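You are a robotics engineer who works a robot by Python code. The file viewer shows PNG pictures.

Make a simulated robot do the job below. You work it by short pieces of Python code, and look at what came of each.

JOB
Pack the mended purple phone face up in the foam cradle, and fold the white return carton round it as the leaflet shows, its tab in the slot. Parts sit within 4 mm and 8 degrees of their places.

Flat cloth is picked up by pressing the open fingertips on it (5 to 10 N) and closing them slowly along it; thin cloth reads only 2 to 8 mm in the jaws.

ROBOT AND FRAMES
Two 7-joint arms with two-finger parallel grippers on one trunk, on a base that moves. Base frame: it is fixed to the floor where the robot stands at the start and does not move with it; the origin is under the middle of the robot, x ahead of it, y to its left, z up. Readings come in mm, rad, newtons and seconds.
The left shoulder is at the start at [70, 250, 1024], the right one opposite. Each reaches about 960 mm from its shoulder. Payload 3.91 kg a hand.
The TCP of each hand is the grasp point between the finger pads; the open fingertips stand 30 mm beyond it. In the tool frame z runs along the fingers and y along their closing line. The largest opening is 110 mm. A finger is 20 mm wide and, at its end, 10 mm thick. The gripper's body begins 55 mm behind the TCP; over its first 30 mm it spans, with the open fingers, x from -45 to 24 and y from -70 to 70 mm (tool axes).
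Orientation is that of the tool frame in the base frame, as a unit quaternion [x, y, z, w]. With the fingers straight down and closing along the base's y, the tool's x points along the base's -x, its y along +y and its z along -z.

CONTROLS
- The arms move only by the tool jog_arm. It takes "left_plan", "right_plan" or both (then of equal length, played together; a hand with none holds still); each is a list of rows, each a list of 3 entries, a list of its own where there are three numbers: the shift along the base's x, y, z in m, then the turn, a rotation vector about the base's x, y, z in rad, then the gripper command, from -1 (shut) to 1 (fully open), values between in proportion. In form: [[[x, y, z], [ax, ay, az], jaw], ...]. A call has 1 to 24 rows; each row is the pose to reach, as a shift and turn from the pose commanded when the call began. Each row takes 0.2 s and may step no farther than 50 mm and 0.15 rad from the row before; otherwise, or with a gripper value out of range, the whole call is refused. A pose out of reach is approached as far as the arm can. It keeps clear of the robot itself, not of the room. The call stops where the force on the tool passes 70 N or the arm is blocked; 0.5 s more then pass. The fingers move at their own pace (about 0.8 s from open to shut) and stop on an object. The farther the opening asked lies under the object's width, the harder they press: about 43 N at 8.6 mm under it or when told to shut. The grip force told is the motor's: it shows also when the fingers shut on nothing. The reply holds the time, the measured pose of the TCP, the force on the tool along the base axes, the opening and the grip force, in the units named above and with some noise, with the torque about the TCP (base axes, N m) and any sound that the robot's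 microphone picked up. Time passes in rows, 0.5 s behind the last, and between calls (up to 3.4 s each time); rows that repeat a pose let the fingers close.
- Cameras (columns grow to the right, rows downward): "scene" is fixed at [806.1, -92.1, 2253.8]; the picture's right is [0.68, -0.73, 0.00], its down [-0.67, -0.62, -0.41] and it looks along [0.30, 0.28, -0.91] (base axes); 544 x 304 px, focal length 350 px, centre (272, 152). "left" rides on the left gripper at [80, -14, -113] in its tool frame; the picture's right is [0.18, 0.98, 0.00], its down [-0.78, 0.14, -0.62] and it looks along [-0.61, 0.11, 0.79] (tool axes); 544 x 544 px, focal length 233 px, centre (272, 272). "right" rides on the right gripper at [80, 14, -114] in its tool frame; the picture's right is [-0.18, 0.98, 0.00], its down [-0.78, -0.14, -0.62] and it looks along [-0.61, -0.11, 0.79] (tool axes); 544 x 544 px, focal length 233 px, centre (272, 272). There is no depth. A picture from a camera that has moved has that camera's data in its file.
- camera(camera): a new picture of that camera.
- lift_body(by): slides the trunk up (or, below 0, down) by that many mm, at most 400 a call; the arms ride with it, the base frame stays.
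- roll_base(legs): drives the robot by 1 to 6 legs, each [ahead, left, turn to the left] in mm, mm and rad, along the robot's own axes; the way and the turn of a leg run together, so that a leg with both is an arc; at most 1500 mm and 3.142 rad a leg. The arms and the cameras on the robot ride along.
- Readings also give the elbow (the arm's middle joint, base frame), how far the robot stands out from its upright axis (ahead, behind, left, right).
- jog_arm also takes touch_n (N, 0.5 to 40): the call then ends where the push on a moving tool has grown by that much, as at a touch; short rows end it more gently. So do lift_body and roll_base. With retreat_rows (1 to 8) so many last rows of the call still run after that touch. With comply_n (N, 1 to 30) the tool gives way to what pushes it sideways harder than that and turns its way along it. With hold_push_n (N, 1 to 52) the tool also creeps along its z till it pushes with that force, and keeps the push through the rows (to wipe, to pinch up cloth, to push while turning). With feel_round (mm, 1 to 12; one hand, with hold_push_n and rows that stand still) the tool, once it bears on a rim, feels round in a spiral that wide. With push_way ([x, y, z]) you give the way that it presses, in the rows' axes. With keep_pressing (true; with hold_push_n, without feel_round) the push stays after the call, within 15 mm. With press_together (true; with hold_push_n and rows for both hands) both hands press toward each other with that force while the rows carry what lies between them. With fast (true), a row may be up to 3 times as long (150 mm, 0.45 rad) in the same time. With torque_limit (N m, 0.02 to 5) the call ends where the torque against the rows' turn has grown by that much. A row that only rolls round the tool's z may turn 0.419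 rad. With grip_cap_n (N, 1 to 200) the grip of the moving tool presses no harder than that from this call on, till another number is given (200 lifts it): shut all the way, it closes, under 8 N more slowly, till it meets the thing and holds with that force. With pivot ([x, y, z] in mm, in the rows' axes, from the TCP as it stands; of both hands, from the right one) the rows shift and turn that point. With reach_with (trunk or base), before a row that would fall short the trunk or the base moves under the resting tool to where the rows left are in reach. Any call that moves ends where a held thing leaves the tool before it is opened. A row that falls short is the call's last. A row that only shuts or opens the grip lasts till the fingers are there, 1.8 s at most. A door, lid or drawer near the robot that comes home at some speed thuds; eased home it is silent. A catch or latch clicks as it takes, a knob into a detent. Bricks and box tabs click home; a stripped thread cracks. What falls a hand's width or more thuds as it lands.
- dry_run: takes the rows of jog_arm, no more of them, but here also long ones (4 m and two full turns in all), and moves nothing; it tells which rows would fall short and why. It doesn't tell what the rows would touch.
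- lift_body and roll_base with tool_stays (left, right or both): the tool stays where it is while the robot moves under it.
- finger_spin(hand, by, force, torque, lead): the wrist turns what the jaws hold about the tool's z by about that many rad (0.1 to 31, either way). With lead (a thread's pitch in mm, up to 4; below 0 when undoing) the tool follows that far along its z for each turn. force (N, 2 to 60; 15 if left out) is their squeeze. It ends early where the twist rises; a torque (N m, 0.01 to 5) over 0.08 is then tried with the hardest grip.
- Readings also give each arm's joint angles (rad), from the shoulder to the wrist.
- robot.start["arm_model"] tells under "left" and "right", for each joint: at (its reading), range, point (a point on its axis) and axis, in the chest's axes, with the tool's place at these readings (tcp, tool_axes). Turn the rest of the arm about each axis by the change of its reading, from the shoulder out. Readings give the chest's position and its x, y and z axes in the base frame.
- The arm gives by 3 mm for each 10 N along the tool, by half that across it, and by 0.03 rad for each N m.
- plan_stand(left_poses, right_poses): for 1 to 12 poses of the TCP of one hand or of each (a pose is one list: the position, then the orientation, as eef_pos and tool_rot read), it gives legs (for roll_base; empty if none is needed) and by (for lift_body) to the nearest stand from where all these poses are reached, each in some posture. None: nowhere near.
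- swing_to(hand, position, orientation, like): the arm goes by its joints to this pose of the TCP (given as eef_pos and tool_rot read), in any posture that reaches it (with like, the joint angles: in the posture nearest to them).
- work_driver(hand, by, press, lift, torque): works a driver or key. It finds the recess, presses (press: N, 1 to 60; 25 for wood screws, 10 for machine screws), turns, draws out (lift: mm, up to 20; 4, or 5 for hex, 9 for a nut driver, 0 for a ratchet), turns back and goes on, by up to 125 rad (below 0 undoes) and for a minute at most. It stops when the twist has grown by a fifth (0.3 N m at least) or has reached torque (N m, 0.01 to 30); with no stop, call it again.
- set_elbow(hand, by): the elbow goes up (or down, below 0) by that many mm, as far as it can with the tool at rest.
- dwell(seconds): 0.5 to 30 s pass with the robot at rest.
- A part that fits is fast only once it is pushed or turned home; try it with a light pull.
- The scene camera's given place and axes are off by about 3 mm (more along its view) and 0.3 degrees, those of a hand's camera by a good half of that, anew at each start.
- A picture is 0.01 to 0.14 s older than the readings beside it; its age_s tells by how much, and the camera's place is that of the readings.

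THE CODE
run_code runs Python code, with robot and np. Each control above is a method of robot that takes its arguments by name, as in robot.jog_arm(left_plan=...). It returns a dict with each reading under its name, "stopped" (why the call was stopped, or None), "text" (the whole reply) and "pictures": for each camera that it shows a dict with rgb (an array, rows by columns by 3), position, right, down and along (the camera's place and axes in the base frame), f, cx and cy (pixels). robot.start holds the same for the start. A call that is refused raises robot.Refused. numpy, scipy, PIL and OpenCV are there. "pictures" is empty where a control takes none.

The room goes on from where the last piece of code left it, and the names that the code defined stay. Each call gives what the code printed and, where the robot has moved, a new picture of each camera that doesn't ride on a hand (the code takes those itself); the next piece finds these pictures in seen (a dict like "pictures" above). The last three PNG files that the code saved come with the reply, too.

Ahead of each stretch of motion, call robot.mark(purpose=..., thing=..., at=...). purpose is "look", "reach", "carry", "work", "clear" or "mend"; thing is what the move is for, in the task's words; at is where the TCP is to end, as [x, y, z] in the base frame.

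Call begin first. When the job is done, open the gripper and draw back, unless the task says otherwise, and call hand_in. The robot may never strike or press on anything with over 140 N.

Request:
begin()

```text
The code runs in /workdir/runs/start0.
time_s: 0.0
left_eef_pos: [374.6, 378.5, 1078.7]
left_tool_rot: [0.0, 1.0, -0.001, -0.001]
left_wrist_force: [0.9, 0.2, 0.6]
left_torque: [-0.04, -0.01, 0.0]
left_grip_width: 110.0
left_gripper_force: 0.0
left_joint angles: [2.281, 1.316, -1.6, 2.131, 2.107, -2.012, 0.935]
left_elbow: [162.2, 631.4, 1102.6]
right_eef_pos: [345.1, -40.1, 1072.6]
right_tool_rot: [0.0, 1.0, -0.001, 0.0]
right_wrist_force: [-0.3, 0.2, 0.7]
right_torque: [-0.02, -0.03, 0.01]
right_grip_width: 110.0
right_gripper_force: 0.0
right_joint angles: [1.738, 0.309, -0.99, 2.103, -1.075, 2.009, -1.187]
right_elbow: [449.1, -353.9, 1098.7]
trunk travel left (down, up): [-459.0, 481.0]
robot x, y, heading: [0.7, 1.5, 0.005]
stands out: [531.0, 290.0, 707.0, 431.0]
chest position: [4.5, 2.7, 1024.5]
chest axes: [[1.0, 0.0, -0.003], [0.0, 1.0, -0.0014], [0.003, 0.0014, 1.0]]
at 0 s; pictures: scene
```

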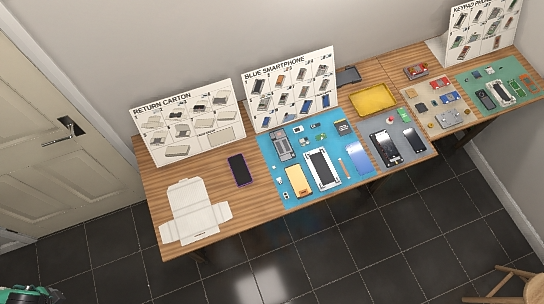

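```python
from PIL import Image
import json
print(robot.start.keys())
p=robot.start['pictures']['scene']
print({k:v for k,v in p.items() if k!='rgb'})
im=Image.fromarray(p['rgb'])
im.crop((110,60,290,270)).resize((1080,1260),Image.LANCZOS).save('s.png')
for c in ['left','right']:
    r=robot.camera(camera=c)
    print(r['text'])
    q=r['pictures'][c]
    Image.fromarray(q['rgb']).save(c+'.png')
print(robot.start['arm_model'])
```

```text
dict_keys(['stopped', 'text', 'time_s', 'left_eef_pos', 'left_tool_rot', 'left_wrist_force', 'left_torque', 'left_grip_width', 'left_gripper_force', 'left_joint angles', 'left_elbow', 'right_eef_pos', 'right_tool_rot', 'right_wrist_force', 'right_torque', 'right_grip_width', 'right_gripper_force', 'right_joint angles', 'right_elbow', 'trunk travel left (down, up)', 'robot x, y, heading', 'stands out', 'chest position', 'chest axes', 'pictures', 'arm_model'])
{'position': array([ 806.1,  -92.1, 2253.8]), 'right': array([ 0.6832, -0.7302,  0.    ]), 'down': array([-0.6673, -0.6243, -0.4061]), 'along': array([ 0.2965,  0.2774, -0.9138]), 'f': 349.9, 'cx': 272.0, 'cy': 152.0, 'age_s': 0.088}
taken
taken
{'left': {'at': [2.2808, 1.31633, -1.60064, 2.13157, 2.10574, -2.01184, 0.93602], 'range': [[-1.15192, 2.96706], [-0.40143, 2.56563], [-2.56563, 2.56563], [0.03491, 2.51327], [-2.86234, 2.86234], [-2.00713, 2.00713], [-3.00197, 3.00197]], 'point': [[66.9, 173.0, 0.8], [66.9, 248.6, 0.9], [89.8, 364.7, 20.8], [158.1, 630.6, 79.5], [232.7, 558.0, 139.5], [367.2, 374.8, 247.2], [367.5, 374.9, 192.2]], 'axis': [[0.0, -1.0, -0.0014], [-0.6541, -0.001, 0.7564], [-0.1904, -0.9676, -0.166], [0.632, 0.0086, -0.7749], [-0.5349, 0.7284, -0.4282], [-0.8047, -0.5937, -0.0049], [-0.0048, -0.0018, 1.0]], 'slides': [False, False, False, False, False, False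, False], 'tcp': [368.1, 375.1, 57.2], 'tool_axes': [[-1.0, -0.0009, -0.0048], [-0.0009, 1.0, 0.0018], [0.0048, 0.0018, -1.0]]}, 'right': {'at': [1.73765, 0.30823, -0.9889, 2.10295, -1.07547, 2.00852, -1.1877], 'range': [[-1.15192, 2.96706], [-0.40143, 2.56563], [-2.56563, 2.56563], [0.03491, 2.51327], [-2.86234, 2.86234], [-2.00713, 2.00713], [-3.00197, 3.00197]], 'point': [[66.9, -175.8, 0.3], [66.9, -251.4, 0.2], [179.6, -287.8, 19.5], [445.7, -356.9, 76.2], [423.1, -254.7, 135.0], [337.2, -43.5, 241.4], [337.5, -43.4, 186.4]], 'axis': [[0.0, -1.0, -0.0014], [0.1691, 0.0013, -0.9856], [0.9392, -0.3036, 0.1607], [-0.3055, -0.5247, 0.7945], [-0.3414, 0.8393, 0.423], [-0.9273, -0.3743, -0.0056], [0.0056, 0.0012, -1.0]], 'slides': [False, False, False, False, False, False, False], 'tcp': [338.2, -43.3, 51.4], 'tool_axes': [[-1.0, -0.0005, -0.0056], [-0.0005, 1.0, 0.0012], [0.0056, 0.0012, -1.0]]}}
at 0 s; pictures: s.png, left.png, right.png
```

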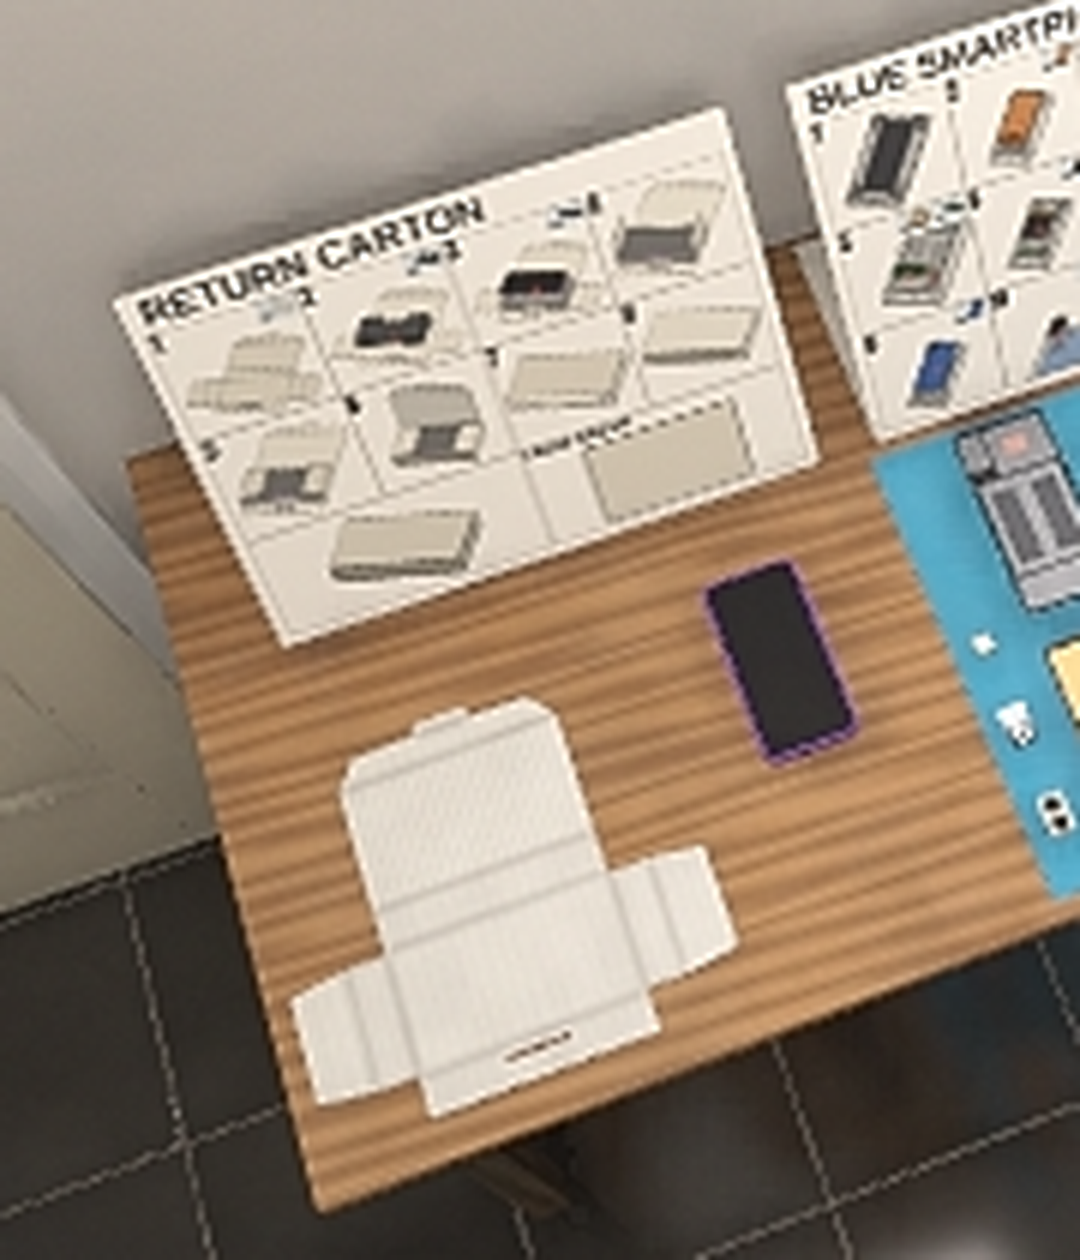

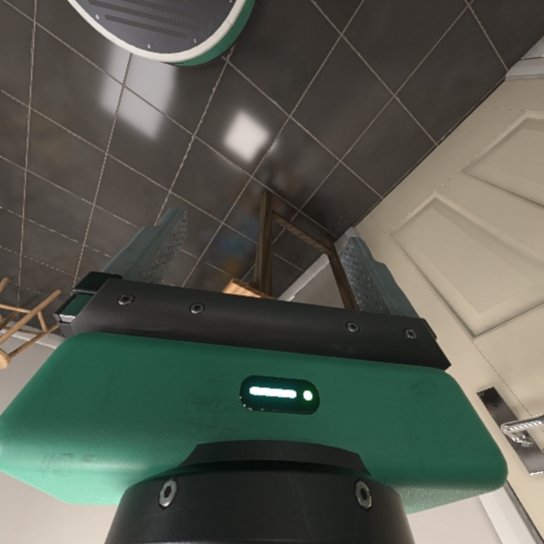

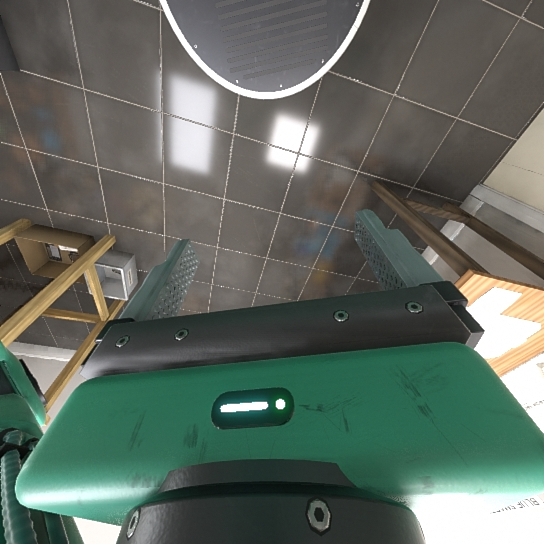

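```python
def avg(cam,n=8):
    a=[];
    for i in range(n):
        q=robot.camera(camera=cam)['pictures'][cam]; a.append(q['rgb'].astype(float))
    q=dict(q); q['rgb']=np.clip(np.mean(a,0),0,255).astype(np.uint8); return q
S0=avg('scene')
im=Image.fromarray(S0['rgb'])
im.crop((240,30,440,220)).resize((1400,1330),Image.BICUBIC).save('a.png')
im.crop((384,0,544,150)).resize((1280,1200),Image.BICUBIC).save('b.png')
im.resize((1632,912),Image.BICUBIC).save('c.png')
```

```text
at 0 s; pictures: a.png, b.png, c.png
```

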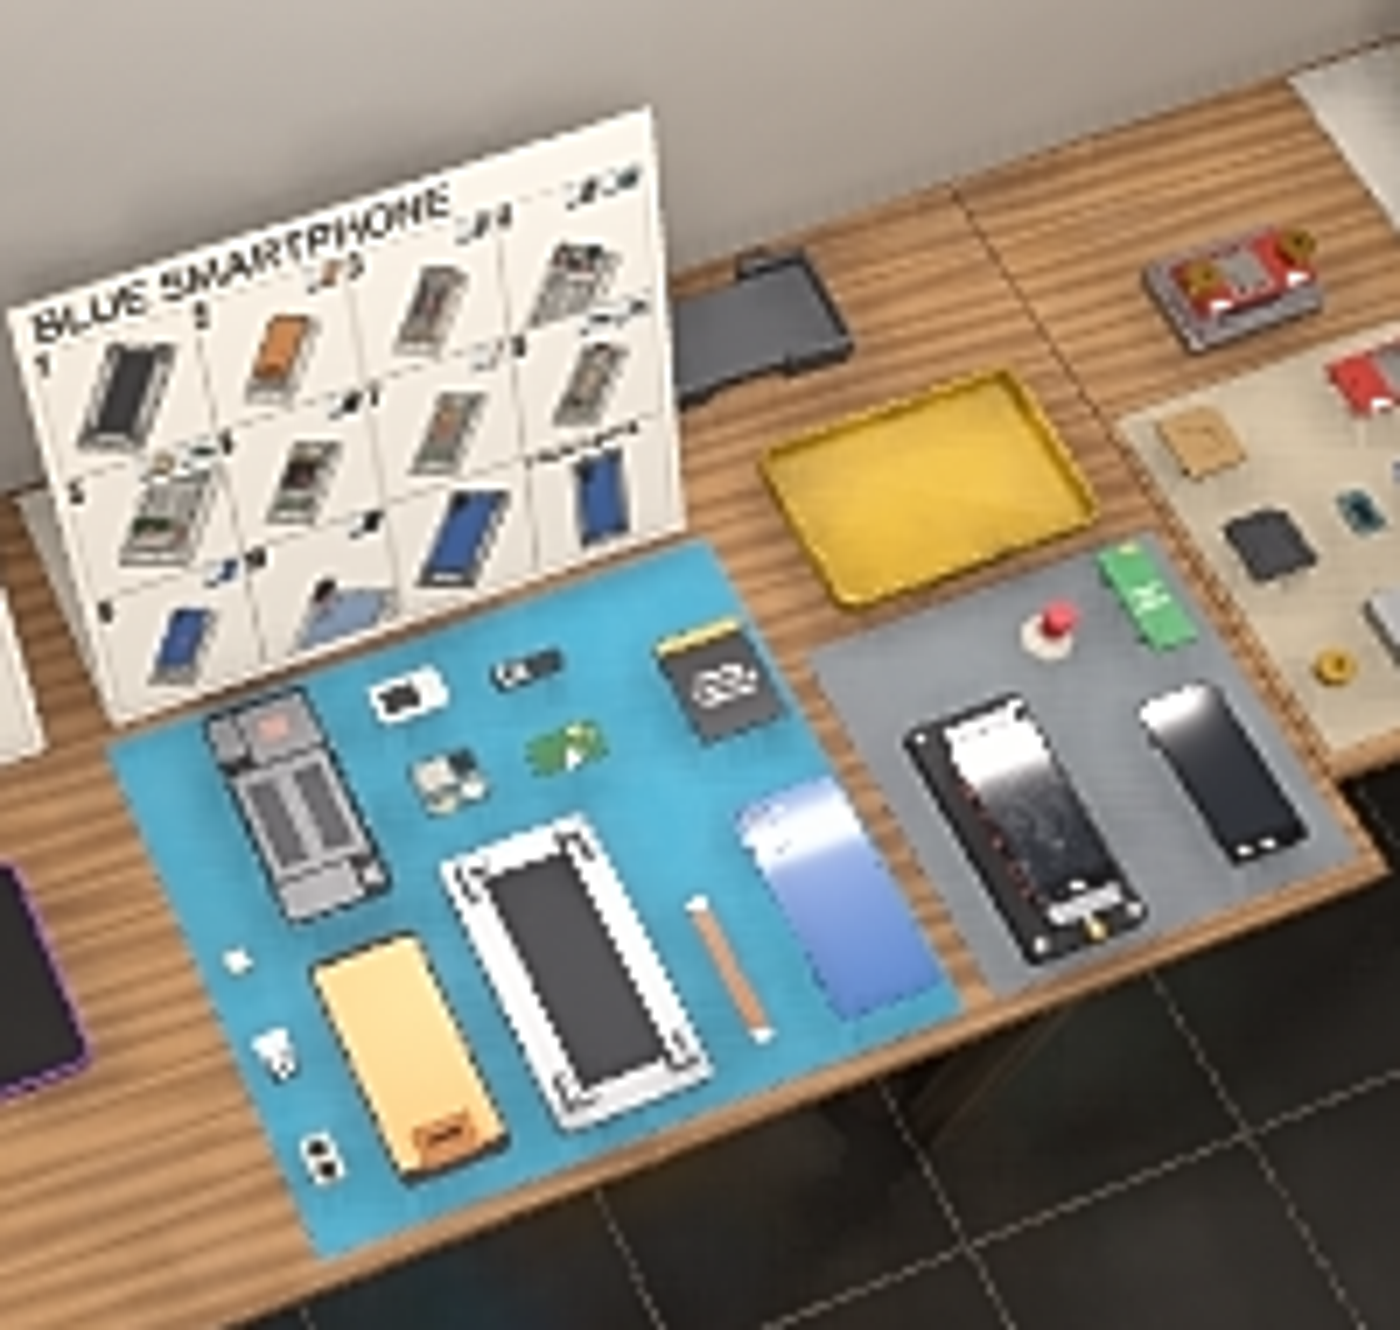

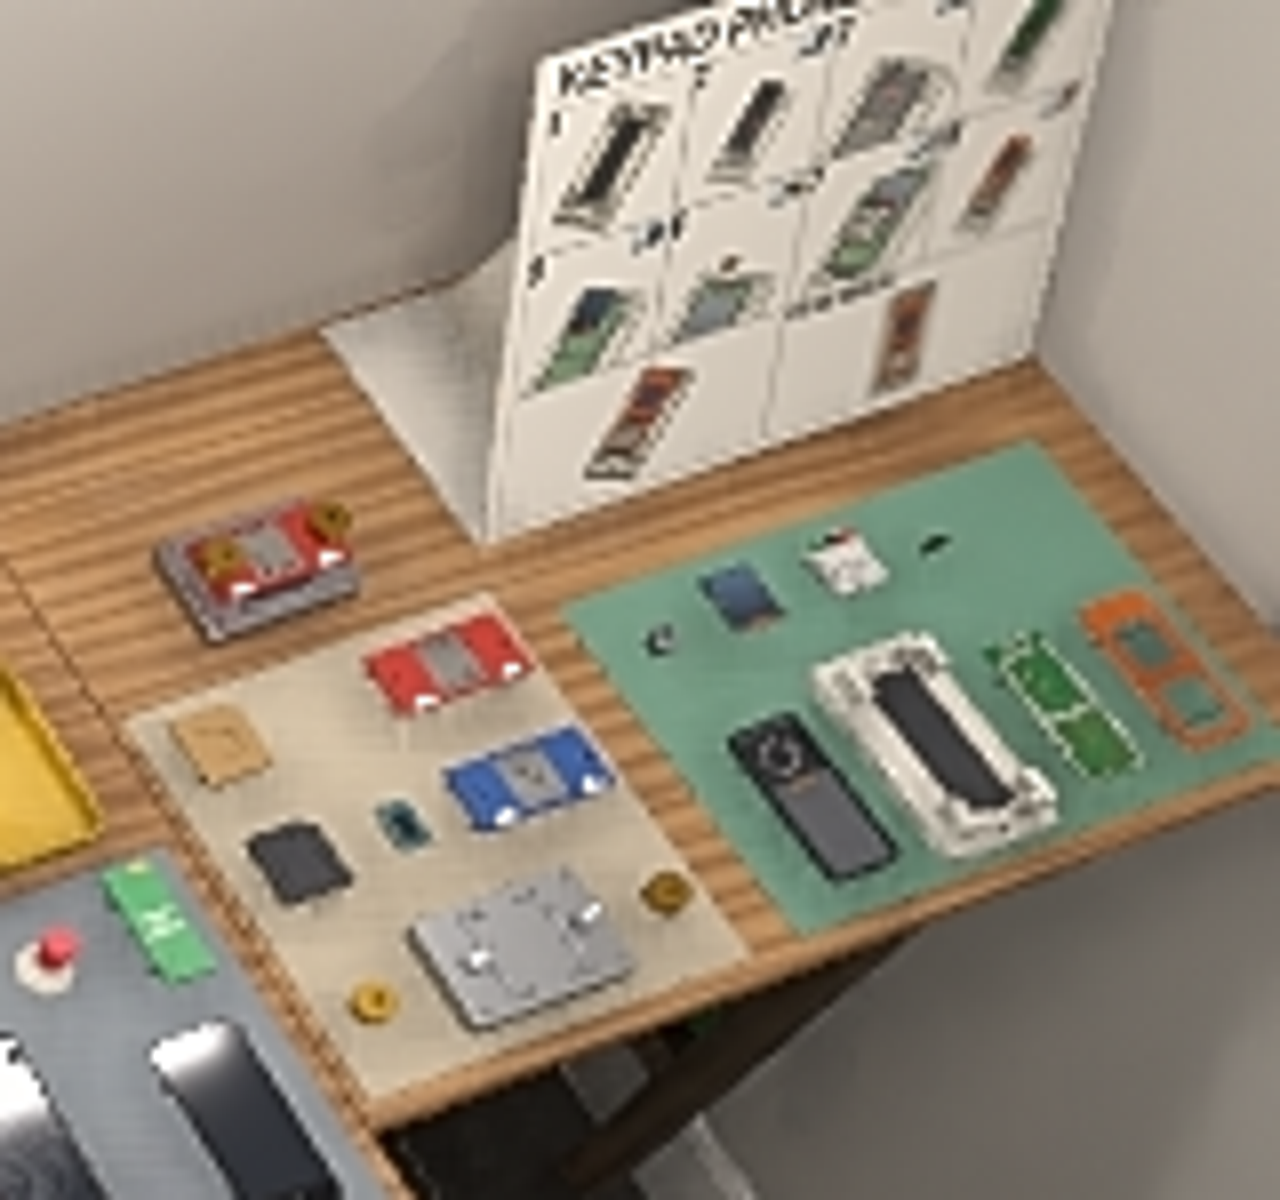

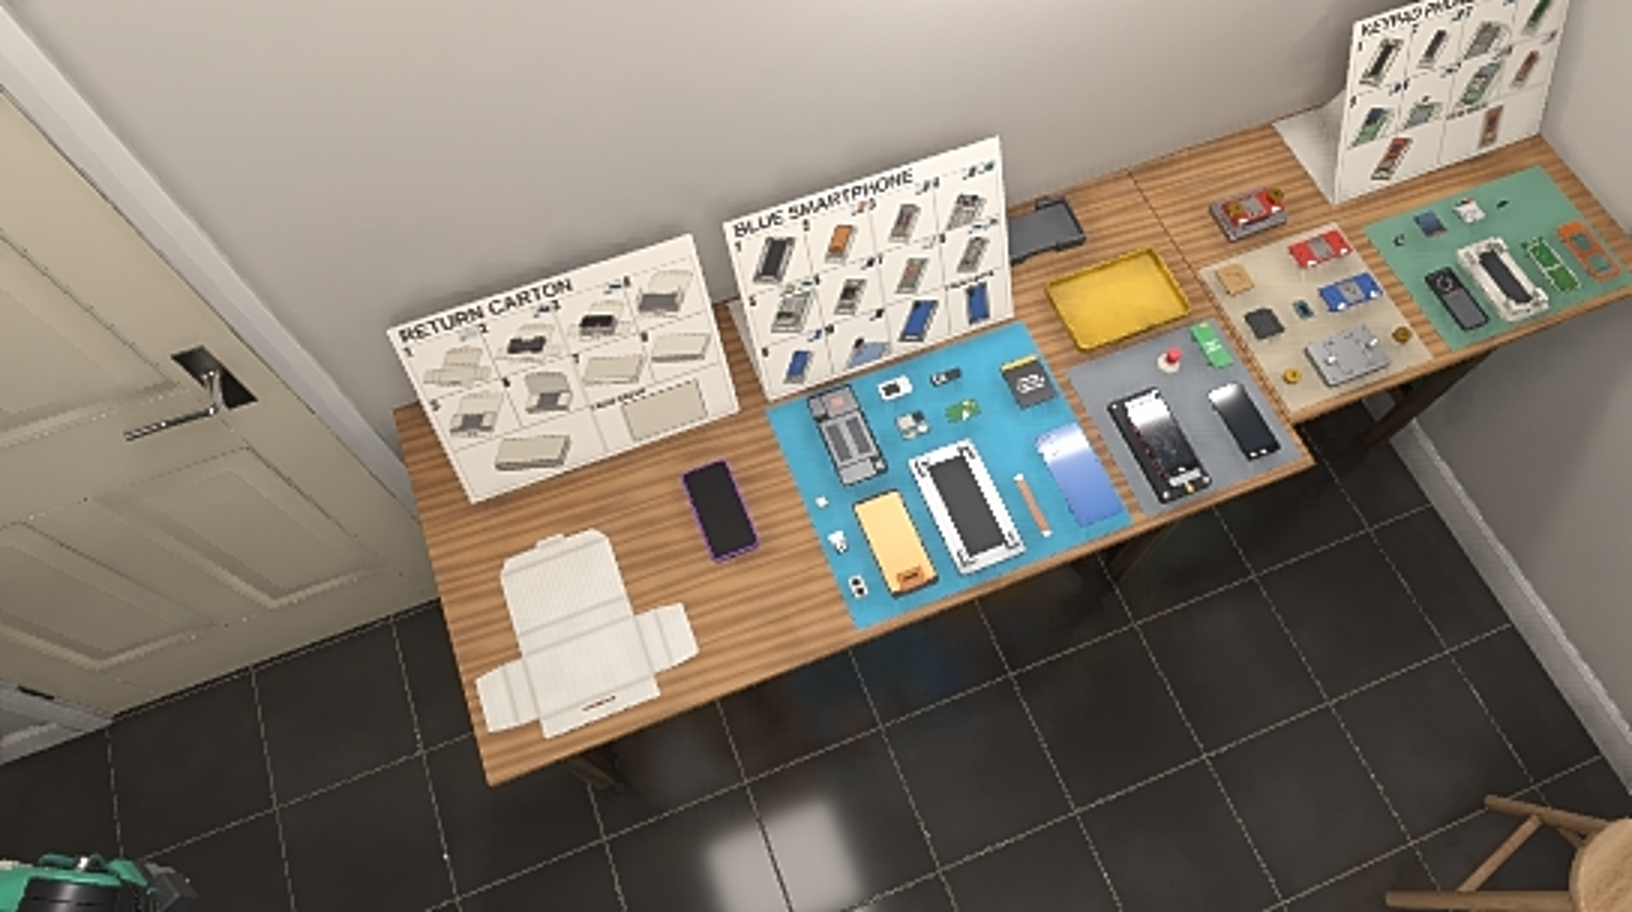

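```python
import cv2
from scipy.spatial.transform import Rotation as R
np.set_printoptions(suppress=True,precision=3,linewidth=160)
def ray(q,u,v):
    d=np.array(q['along'])+np.array(q['right'])*(u-q['cx'])/q['f']+np.array(q['down'])*(v-q['cy'])/q['f']
    return np.array(q['position'],float),d/np.linalg.norm(d)
def onz(q,u,v,z):
    o,d=ray(q,u,v); return o+d*(z-o[2])/d[2]
def proj(q,P):
    d=np.array(P,float)-q['position']; a=d@q['along']
    return np.stack([q['cx']+q['f']*(d@q['right'])/a,q['cy']+q['f']*(d@q['down'])/a],-1)
def tri(obs):
    A=np.zeros((3,3));b=np.zeros(3);rs=[]
    for q,u,v in obs:
        o,d=ray(q,u,v);M=np.eye(3)-np.outer(d,d);A+=M;b+=M@o;rs.append((o,M))
    P=np.linalg.solve(A,b)
    return P,[float(np.linalg.norm(M@(P-o))) for o,M in rs]
from PIL import ImageDraw
def zoom(q,box,s,name,grid=10):
    x0,y0,x1,y1=box
    im=Image.fromarray(q['rgb']).crop(box).resize((int((x1-x0)*s),int((y1-y0)*s)),Image.BICUBIC)
    d=ImageDraw.Draw(im)
    if grid:
        for x in range(-(-x0//grid)*grid,x1,grid):
            d.line([((x-x0)*s,0),((x-x0)*s,8)],fill=(255,0,0)); d.text(((x-x0)*s+2,8),str(x),fill=(255,0,0))
        for y in range(-(-y0//grid)*grid,y1,grid):
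            d.line([(0,(y-y0)*s),(8,(y-y0)*s)],fill=(255,0,0)); d.text((10,(y-y0)*s-5),str(y),fill=(255,0,0))
    im.save(name); return im
L0=avg('left');R0=avg('right')
zoom(R0,(440,240,544,380),8,'a.png')
zoom(L0,(200,260,300,320),8,'b.png')
zoom(S0,(145,165,265,275),9,'c.png')
```

```text
at 0 s; pictures: a.png, b.png, c.png
```

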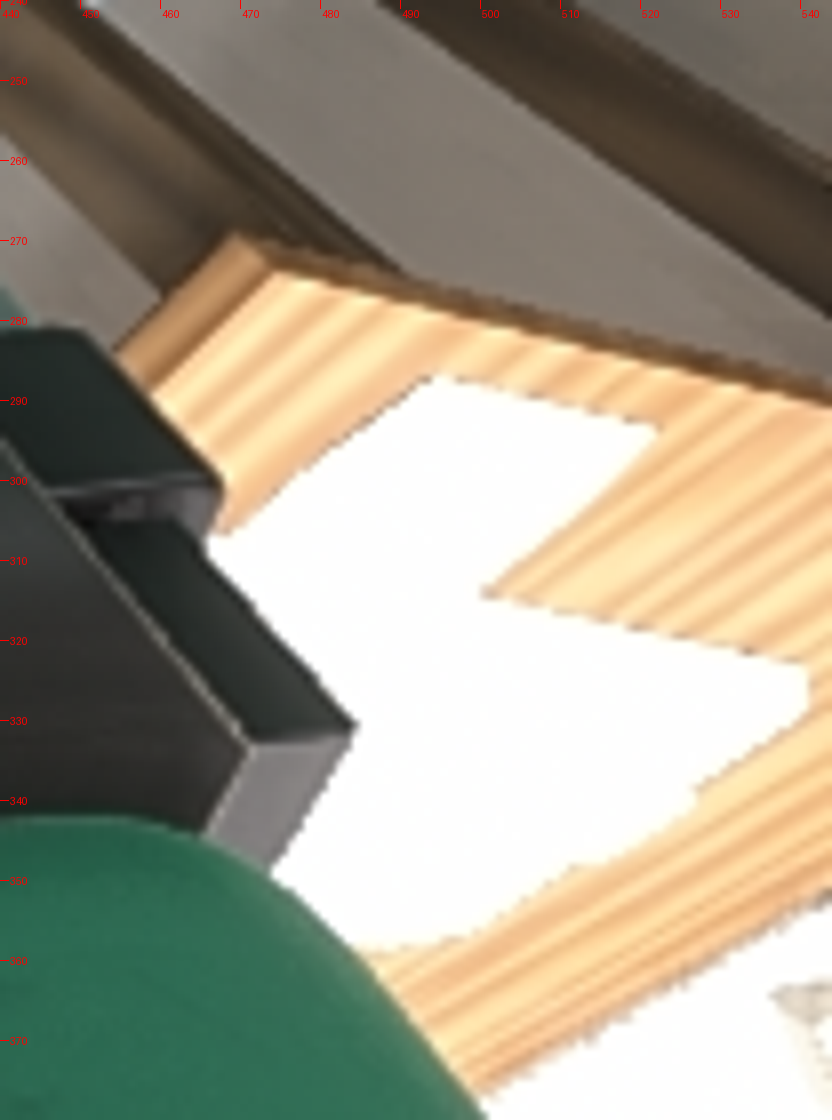

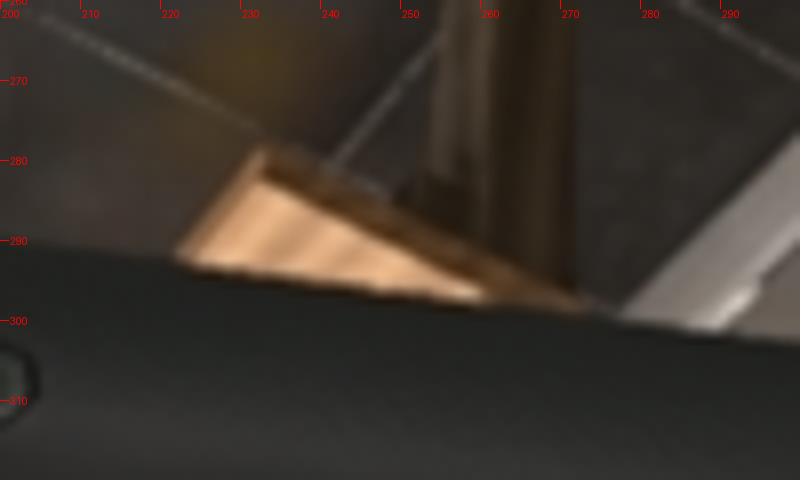

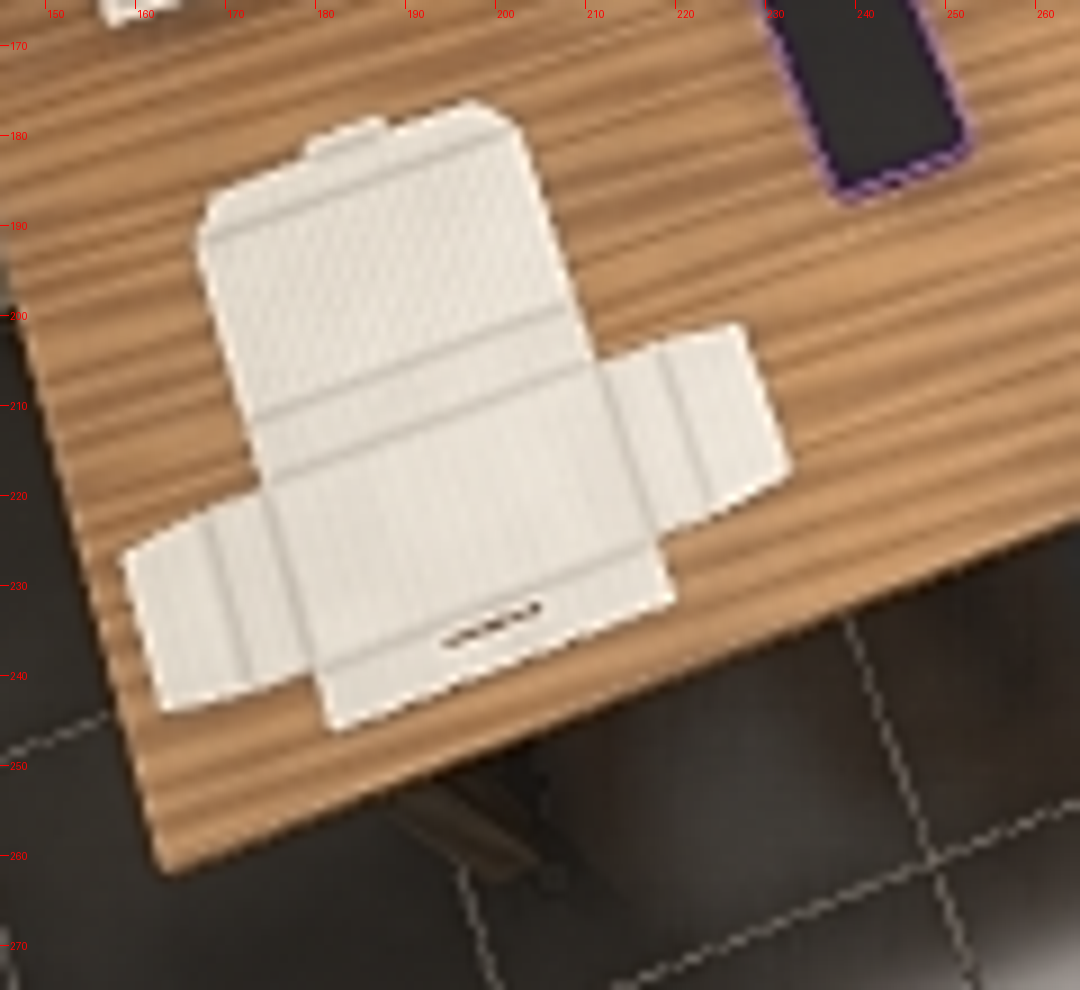

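```python
print(tri([(S0,163.2,262.3),(R0,474.3,273.8),(L0,232.2,282.2)]))
print(tri([(R0,474.3,273.8),(L0,232.2,282.2)]))
print(tri([(S0,162.8,244.3),(R0,494.3,286.8)]))
print(tri([(S0,158.5,226.5),(R0,523,293.3)]))
print(tri([(S0,174.2,219.3),(R0,500,314.3)]))
```

```text
(array([632.325, 334.68 , 808.077]), [1.473452657174526, 2.373953384712558, 1.598798523913062])
(array([636.136, 335.886, 804.628]), [1.0117221525064524, 1.011722152506306])
(array([676.3  , 387.004, 811.623]), [2.2525435206449727, 2.2525435206449727])
(array([709.822, 457.129, 810.312]), [1.2089750067538572, 1.208975006753832])
(array([773.234, 432.7  , 812.069]), [0.5638560098581168, 0.5638560098581828])
at 0 s; pictures: none, as the robot has not moved
```

```python
ZT=809
c0=onz(S0,163.2,262.3,ZT); c1=onz(S0,437.5,154,ZT); c2=onz(S0,131,137,ZT); c3=onz(S0,376,57,ZT)
print(c0,c1,c2,c3)
e=c1-c0; print(np.degrees(np.arctan2(e[1],e[0])),np.linalg.norm(e)); e2=c2-c0; print(np.degrees(np.arctan2(e2[1],e2[0])),np.linalg.norm(e2))
def ortho(q,O,ex,ey,xr,yr,s,name=None,grid=50,ret=False):
    # picture right = ex, picture up = ey
    xs=np.arange(xr[0],xr[1],1/s)+.5/s; ys=np.arange(yr[1],yr[0],-1/s)-.5/s
    X,Y=np.meshgrid(xs,ys)
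    P=np.array(O,float)+X[...,None]*ex+Y[...,None]*ey
    uv=proj(q,P)-0.5
    bad=((P-q['position'])@q['along'])<=0
    uv[bad]=-100
    a=cv2.remap(q['rgb'],uv[...,0].astype(np.float32),uv[...,1].astype(np.float32),cv2.INTER_CUBIC)
    if ret: return a
    im=Image.fromarray(a); d=ImageDraw.Draw(im)
    for x in range(-(-xr[0]//grid)*grid,xr[1],grid):
        d.text(((x-xr[0])*s+2,2),str(x),fill=(255,0,0))
        for y in range(-(-yr[0]//grid)*grid,yr[1],grid):
            px,py=(x-xr[0])*s,(yr[1]-y)*s
            d.line([(px-3,py),(px+3,py)],fill=(255,0,0));d.line([(px,py-3),(px,py+3)],fill=(255,0,0))
    for y in range(-(-yr[0]//grid)*grid,yr[1],grid): d.text((2,(yr[1]-y)*s+2),str(y),fill=(255,0,0))
    if name: im.save(name)
    return im
ex=e/np.linalg.norm(e); ey=np.cross([0,0,1],ex)
ortho(S0,c0,ex,ey,(-100,1500),(-150,850),1,'a.png',100)
zoom(S0,(125,72,250,172),11,'b.png')
```

```text
[630.955 334.556 809.   ] [1777.322 -204.936  809.   ] [886.361 872.421 809.   ] [2030.102  321.208  809.   ]
-25.20216256329548 1266.968039932498
64.59927475601808 595.4256217527749
at 0 s; pictures: a.png, b.png
```

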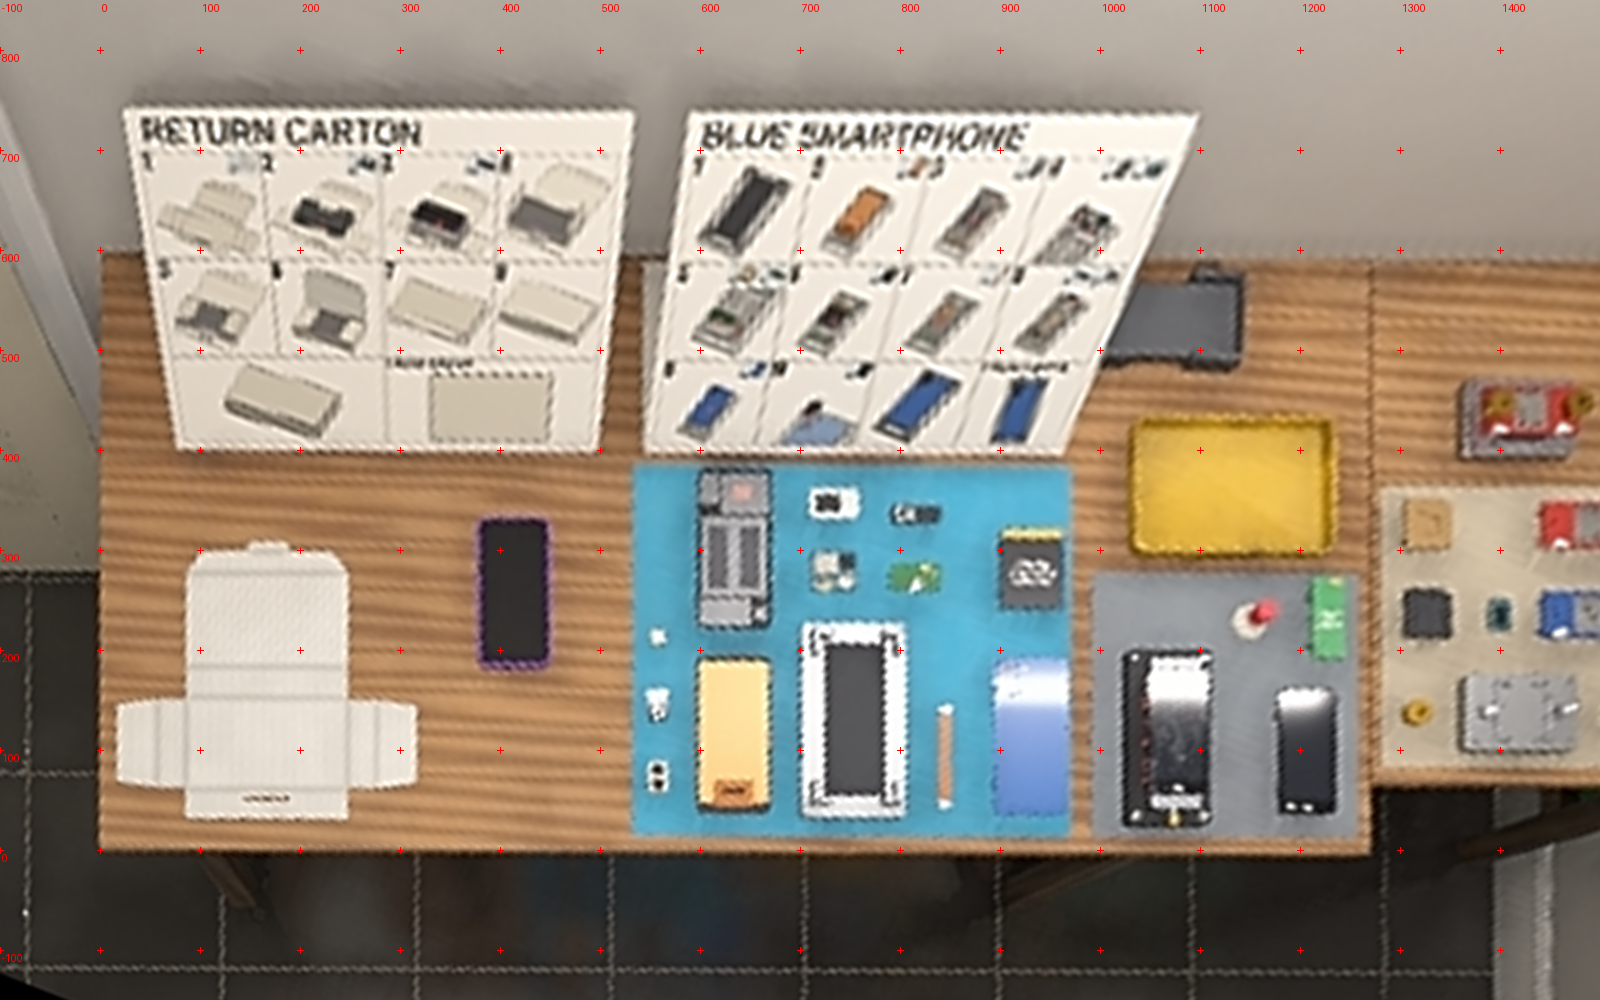

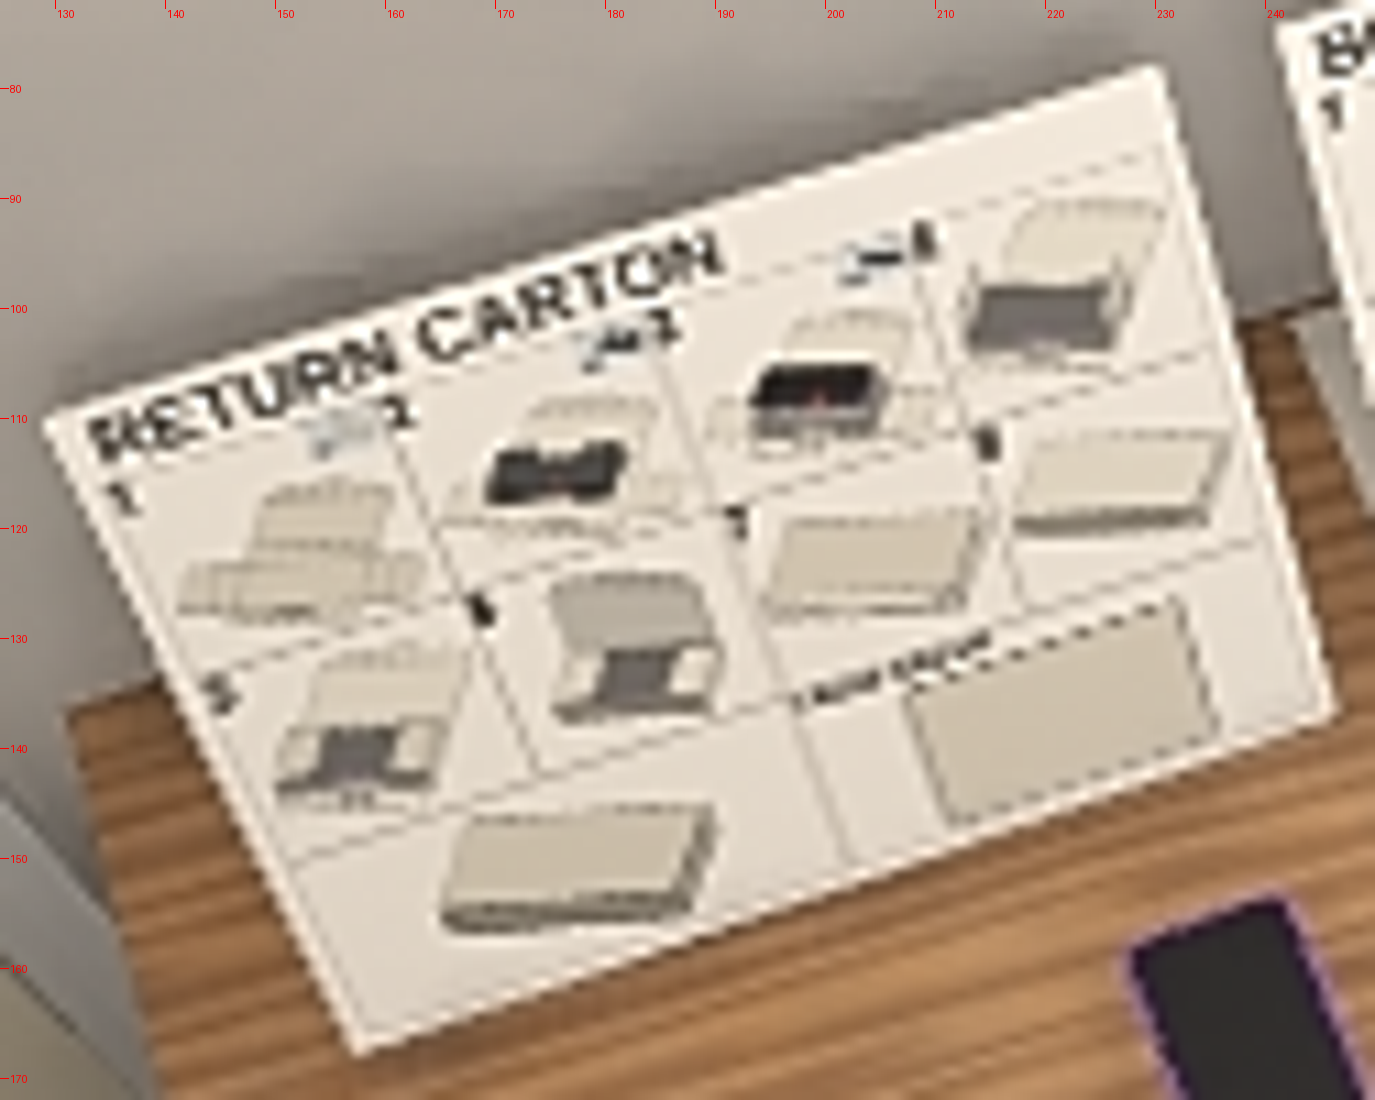

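```python
ang=np.radians(-25.3)
EX=np.array([np.cos(ang),np.sin(ang),0]);EY=np.array([-np.sin(ang),np.cos(ang),0]);EZ=np.array([0,0,1.])
TM=np.stack([EX,EY,EZ],1); TO=np.array([631.,334.6,809.])
def B(p): return TO+np.array(p,float)@TM.T
def T(p): return (np.array(p,float)-TO)@TM
O=TO.copy();O[2]=0
ortho(S0,O,EX,EY,(-900,2200),(-1300,800),0.45,'a.png',200)
ortho(R0,O,EX,EY,(-900,2200),(-1300,800),0.45,'b.png',200)
Image.fromarray(R0['rgb']).rotate(180).resize((1360,1360),Image.BICUBIC).save('c.png')
print(T([0,0,0]),T(S0['position']))
```

```text
[-427.482 -572.169 -809.   ] [ 340.658 -310.942 1444.8  ]
at 0 s; pictures: a.png, b.png, c.png
```

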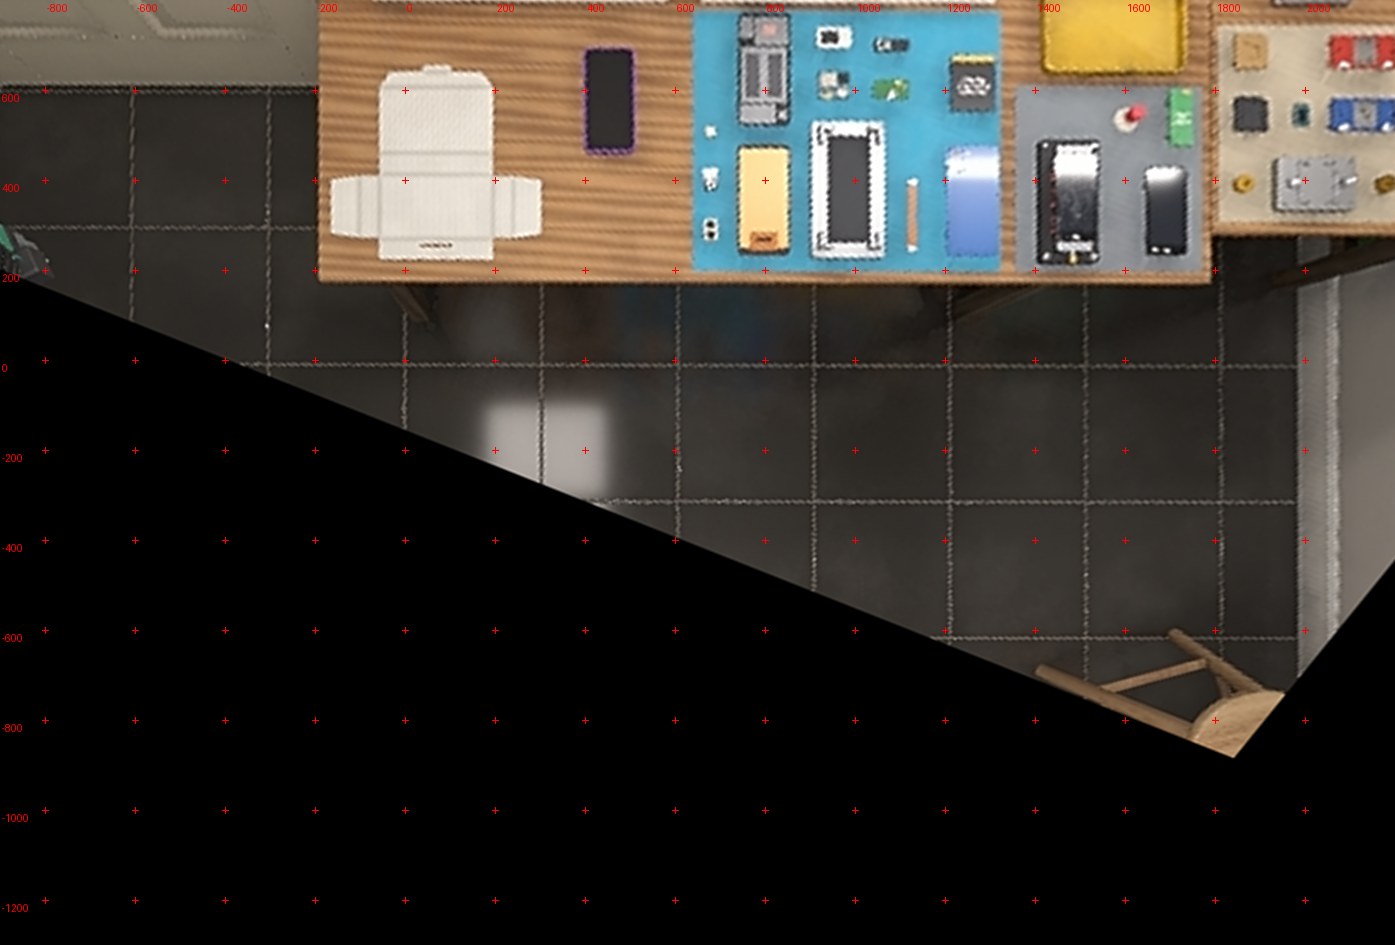

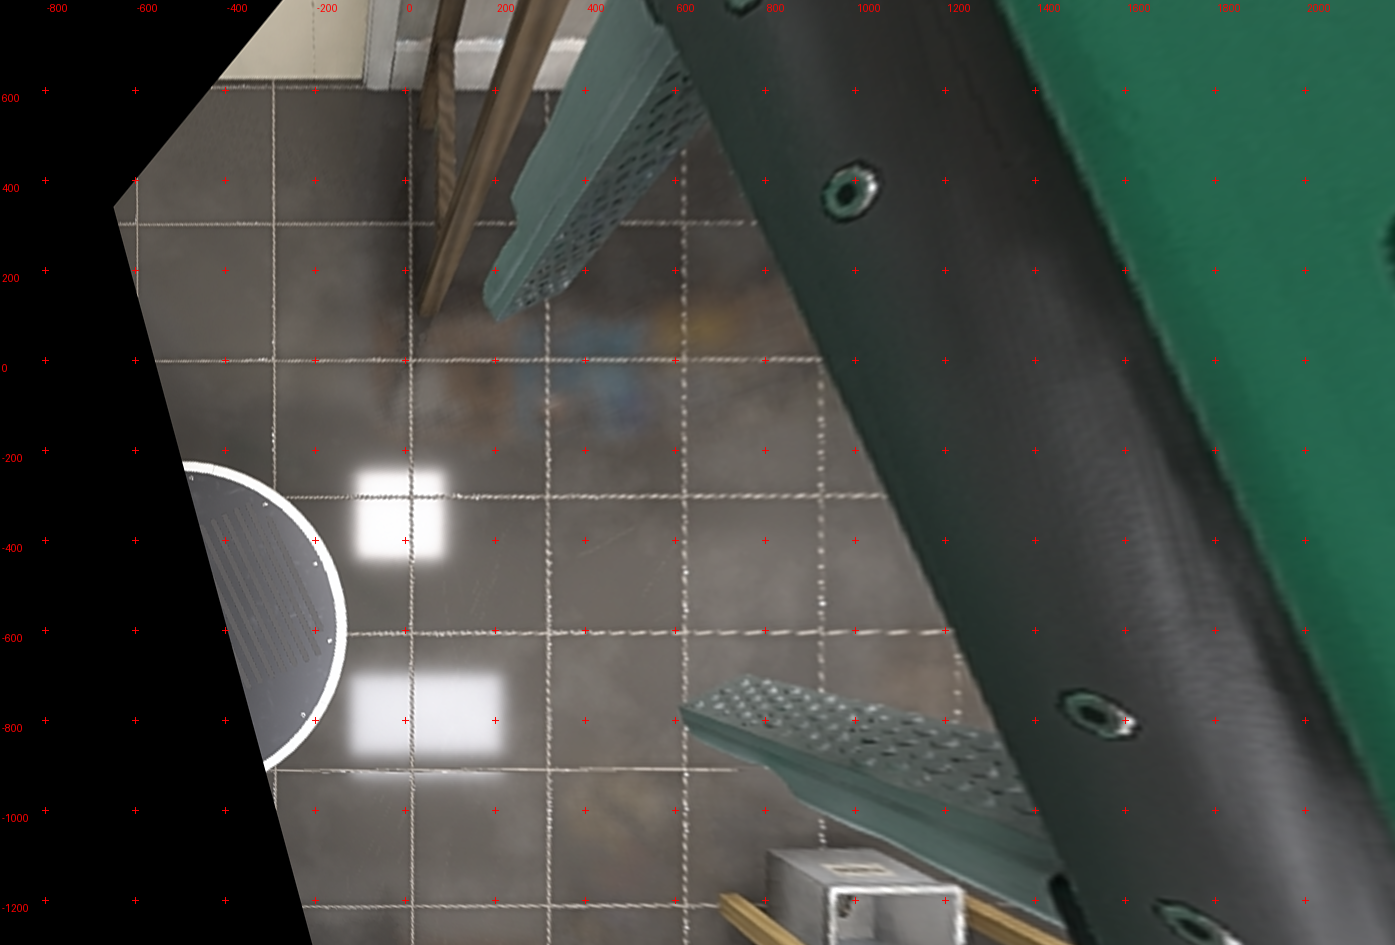

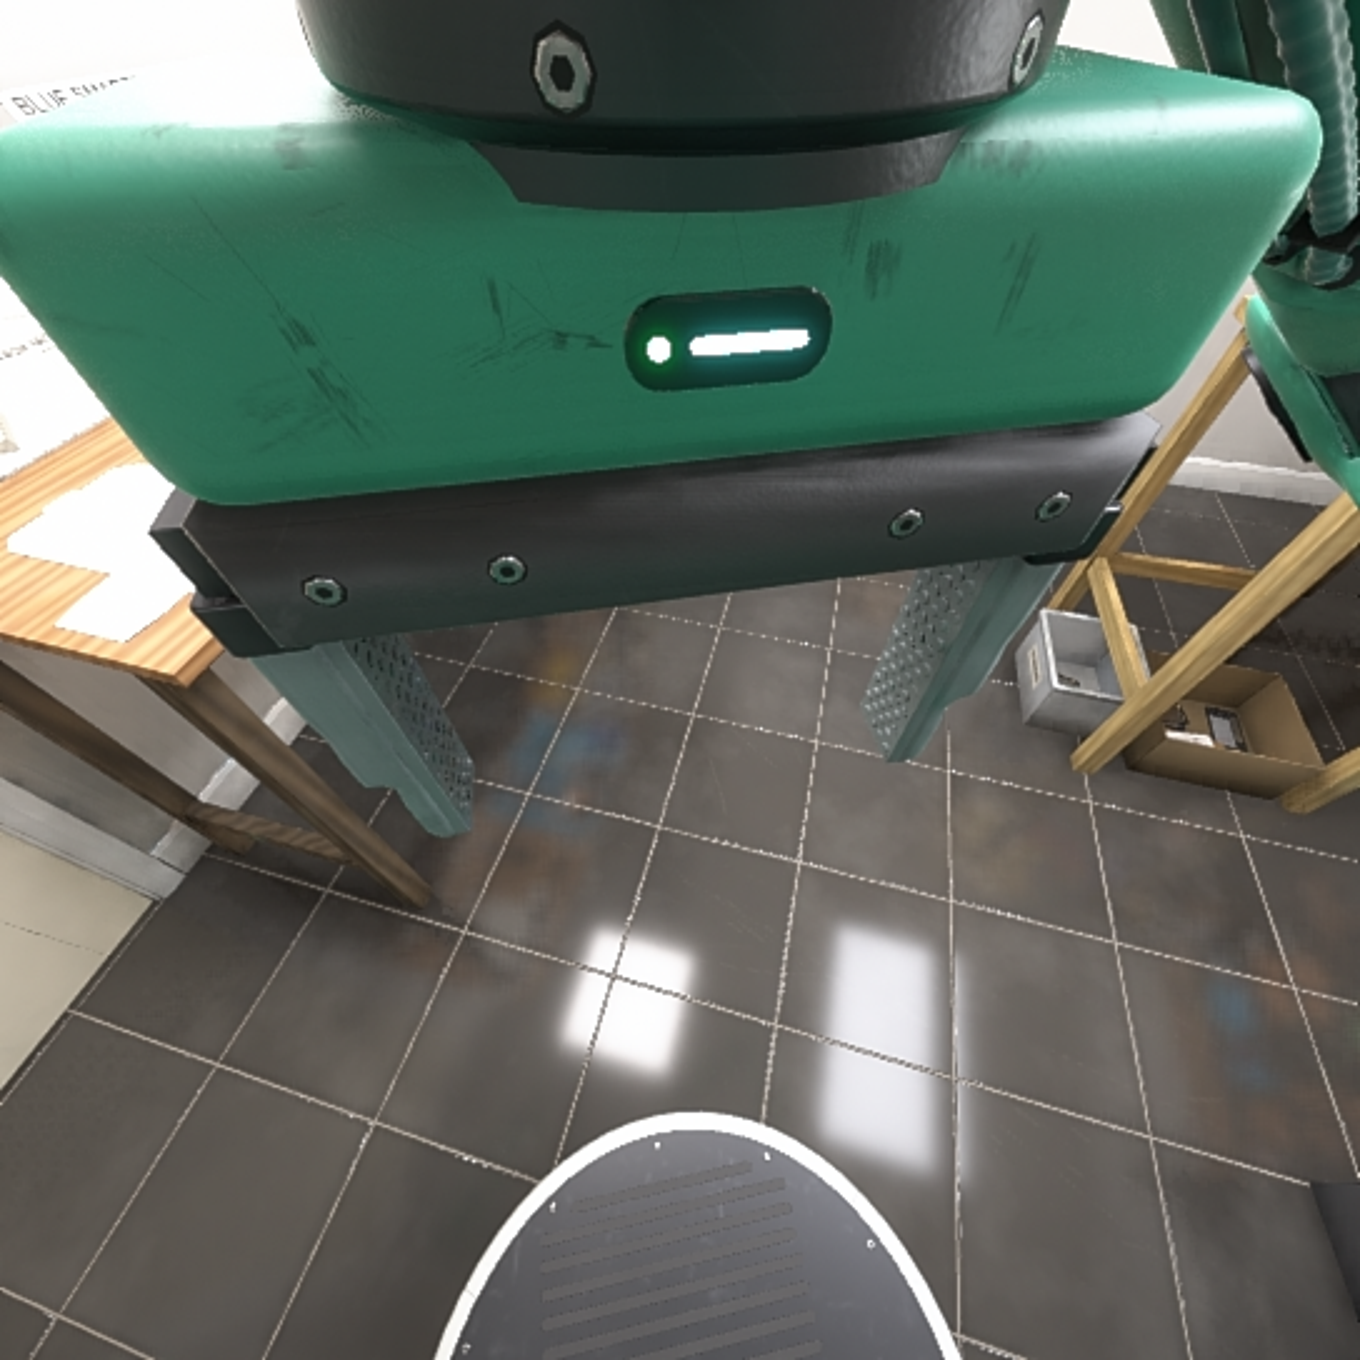

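```python
from scipy.optimize import least_squares
AM=robot.start['arm_model']
def fk(h,q):
    m=AM[h]; Rm=np.eye(3); t=np.zeros(3); pts=[]
    for i in range(7):
        a=np.array(m['axis'][i]);a=a/np.linalg.norm(a);p=np.array(m['point'][i])
        pts.append(Rm@p+t)
        Ri=R.from_rotvec(a*(q[i]-m['at'][i])).as_matrix()
        t=Rm@(p-Ri@p)+t; Rm=Rm@Ri
    return Rm@np.array(m['tcp'])+t, Rm@np.array(m['tool_axes']).T, np.array(pts)
for h in AM:
    P=np.array(AM[h]['point']); print(np.linalg.norm(P[3]-P[1]),np.linalg.norm(P[5]-P[3]),np.linalg.norm(P[5]-AM[h]['tcp']))
    q=np.array(AM[h]['at']);q[3]=0.035; _,_,p=fk(h,q);print(np.linalg.norm(p[5]-p[1]))
# tool orientations in the table frame. D0: fingers down, camera toward the robot (-Y), closing along X
D0=np.array([[0,-1,0],[-1,0,0],[0,0,-1.]]).T
def rot(ax,deg): return R.from_rotvec(np.radians(deg)*np.array({'x':[1,0,0],'y':[0,1,0],'z':[0,0,1]}[ax],float)).as_matrix()
def quatB(Rt): return R.from_matrix(TM@Rt).as_quat()
print(np.linalg.det(D0))
for tilt in (0,15,30):
    Rt=rot('x',tilt)@D0
    print(tilt,robot.plan_stand(right_poses=[list(B([1135,525,40]))+list(quatB(Rt)),list(B([1135,500,160]))+list(quatB(Rt))])['text'])
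ortho(S0,B([0,0,8]),EX,EY,(940,1200),(420,640),5,'a.png',20)
ortho(S0,B([0,0,1.5]),EX,EY,(-10,480),(-10,350),3,'b.png',20)
```

```text
400.5239069019476 370.51280679620237 190.0023684062912
770.5798123852347
400.4943070756437 370.51700365840156 190.0027368223942
770.5530032147758
1.0
0 legs: [[1125.0, 75.0, 0.0], [0.0, 0.0, 1.047]]
by: 100.0
15 legs: [[1050.0, 150.0, 0.0], [0.0, 0.0, 1.047]]
by: 100.0
30 legs: [[1050.0, 0.0, 0.0], [0.0, 0.0, 1.047]]
by: 0.0
at 0 s; pictures: scene, a.png, b.png
```

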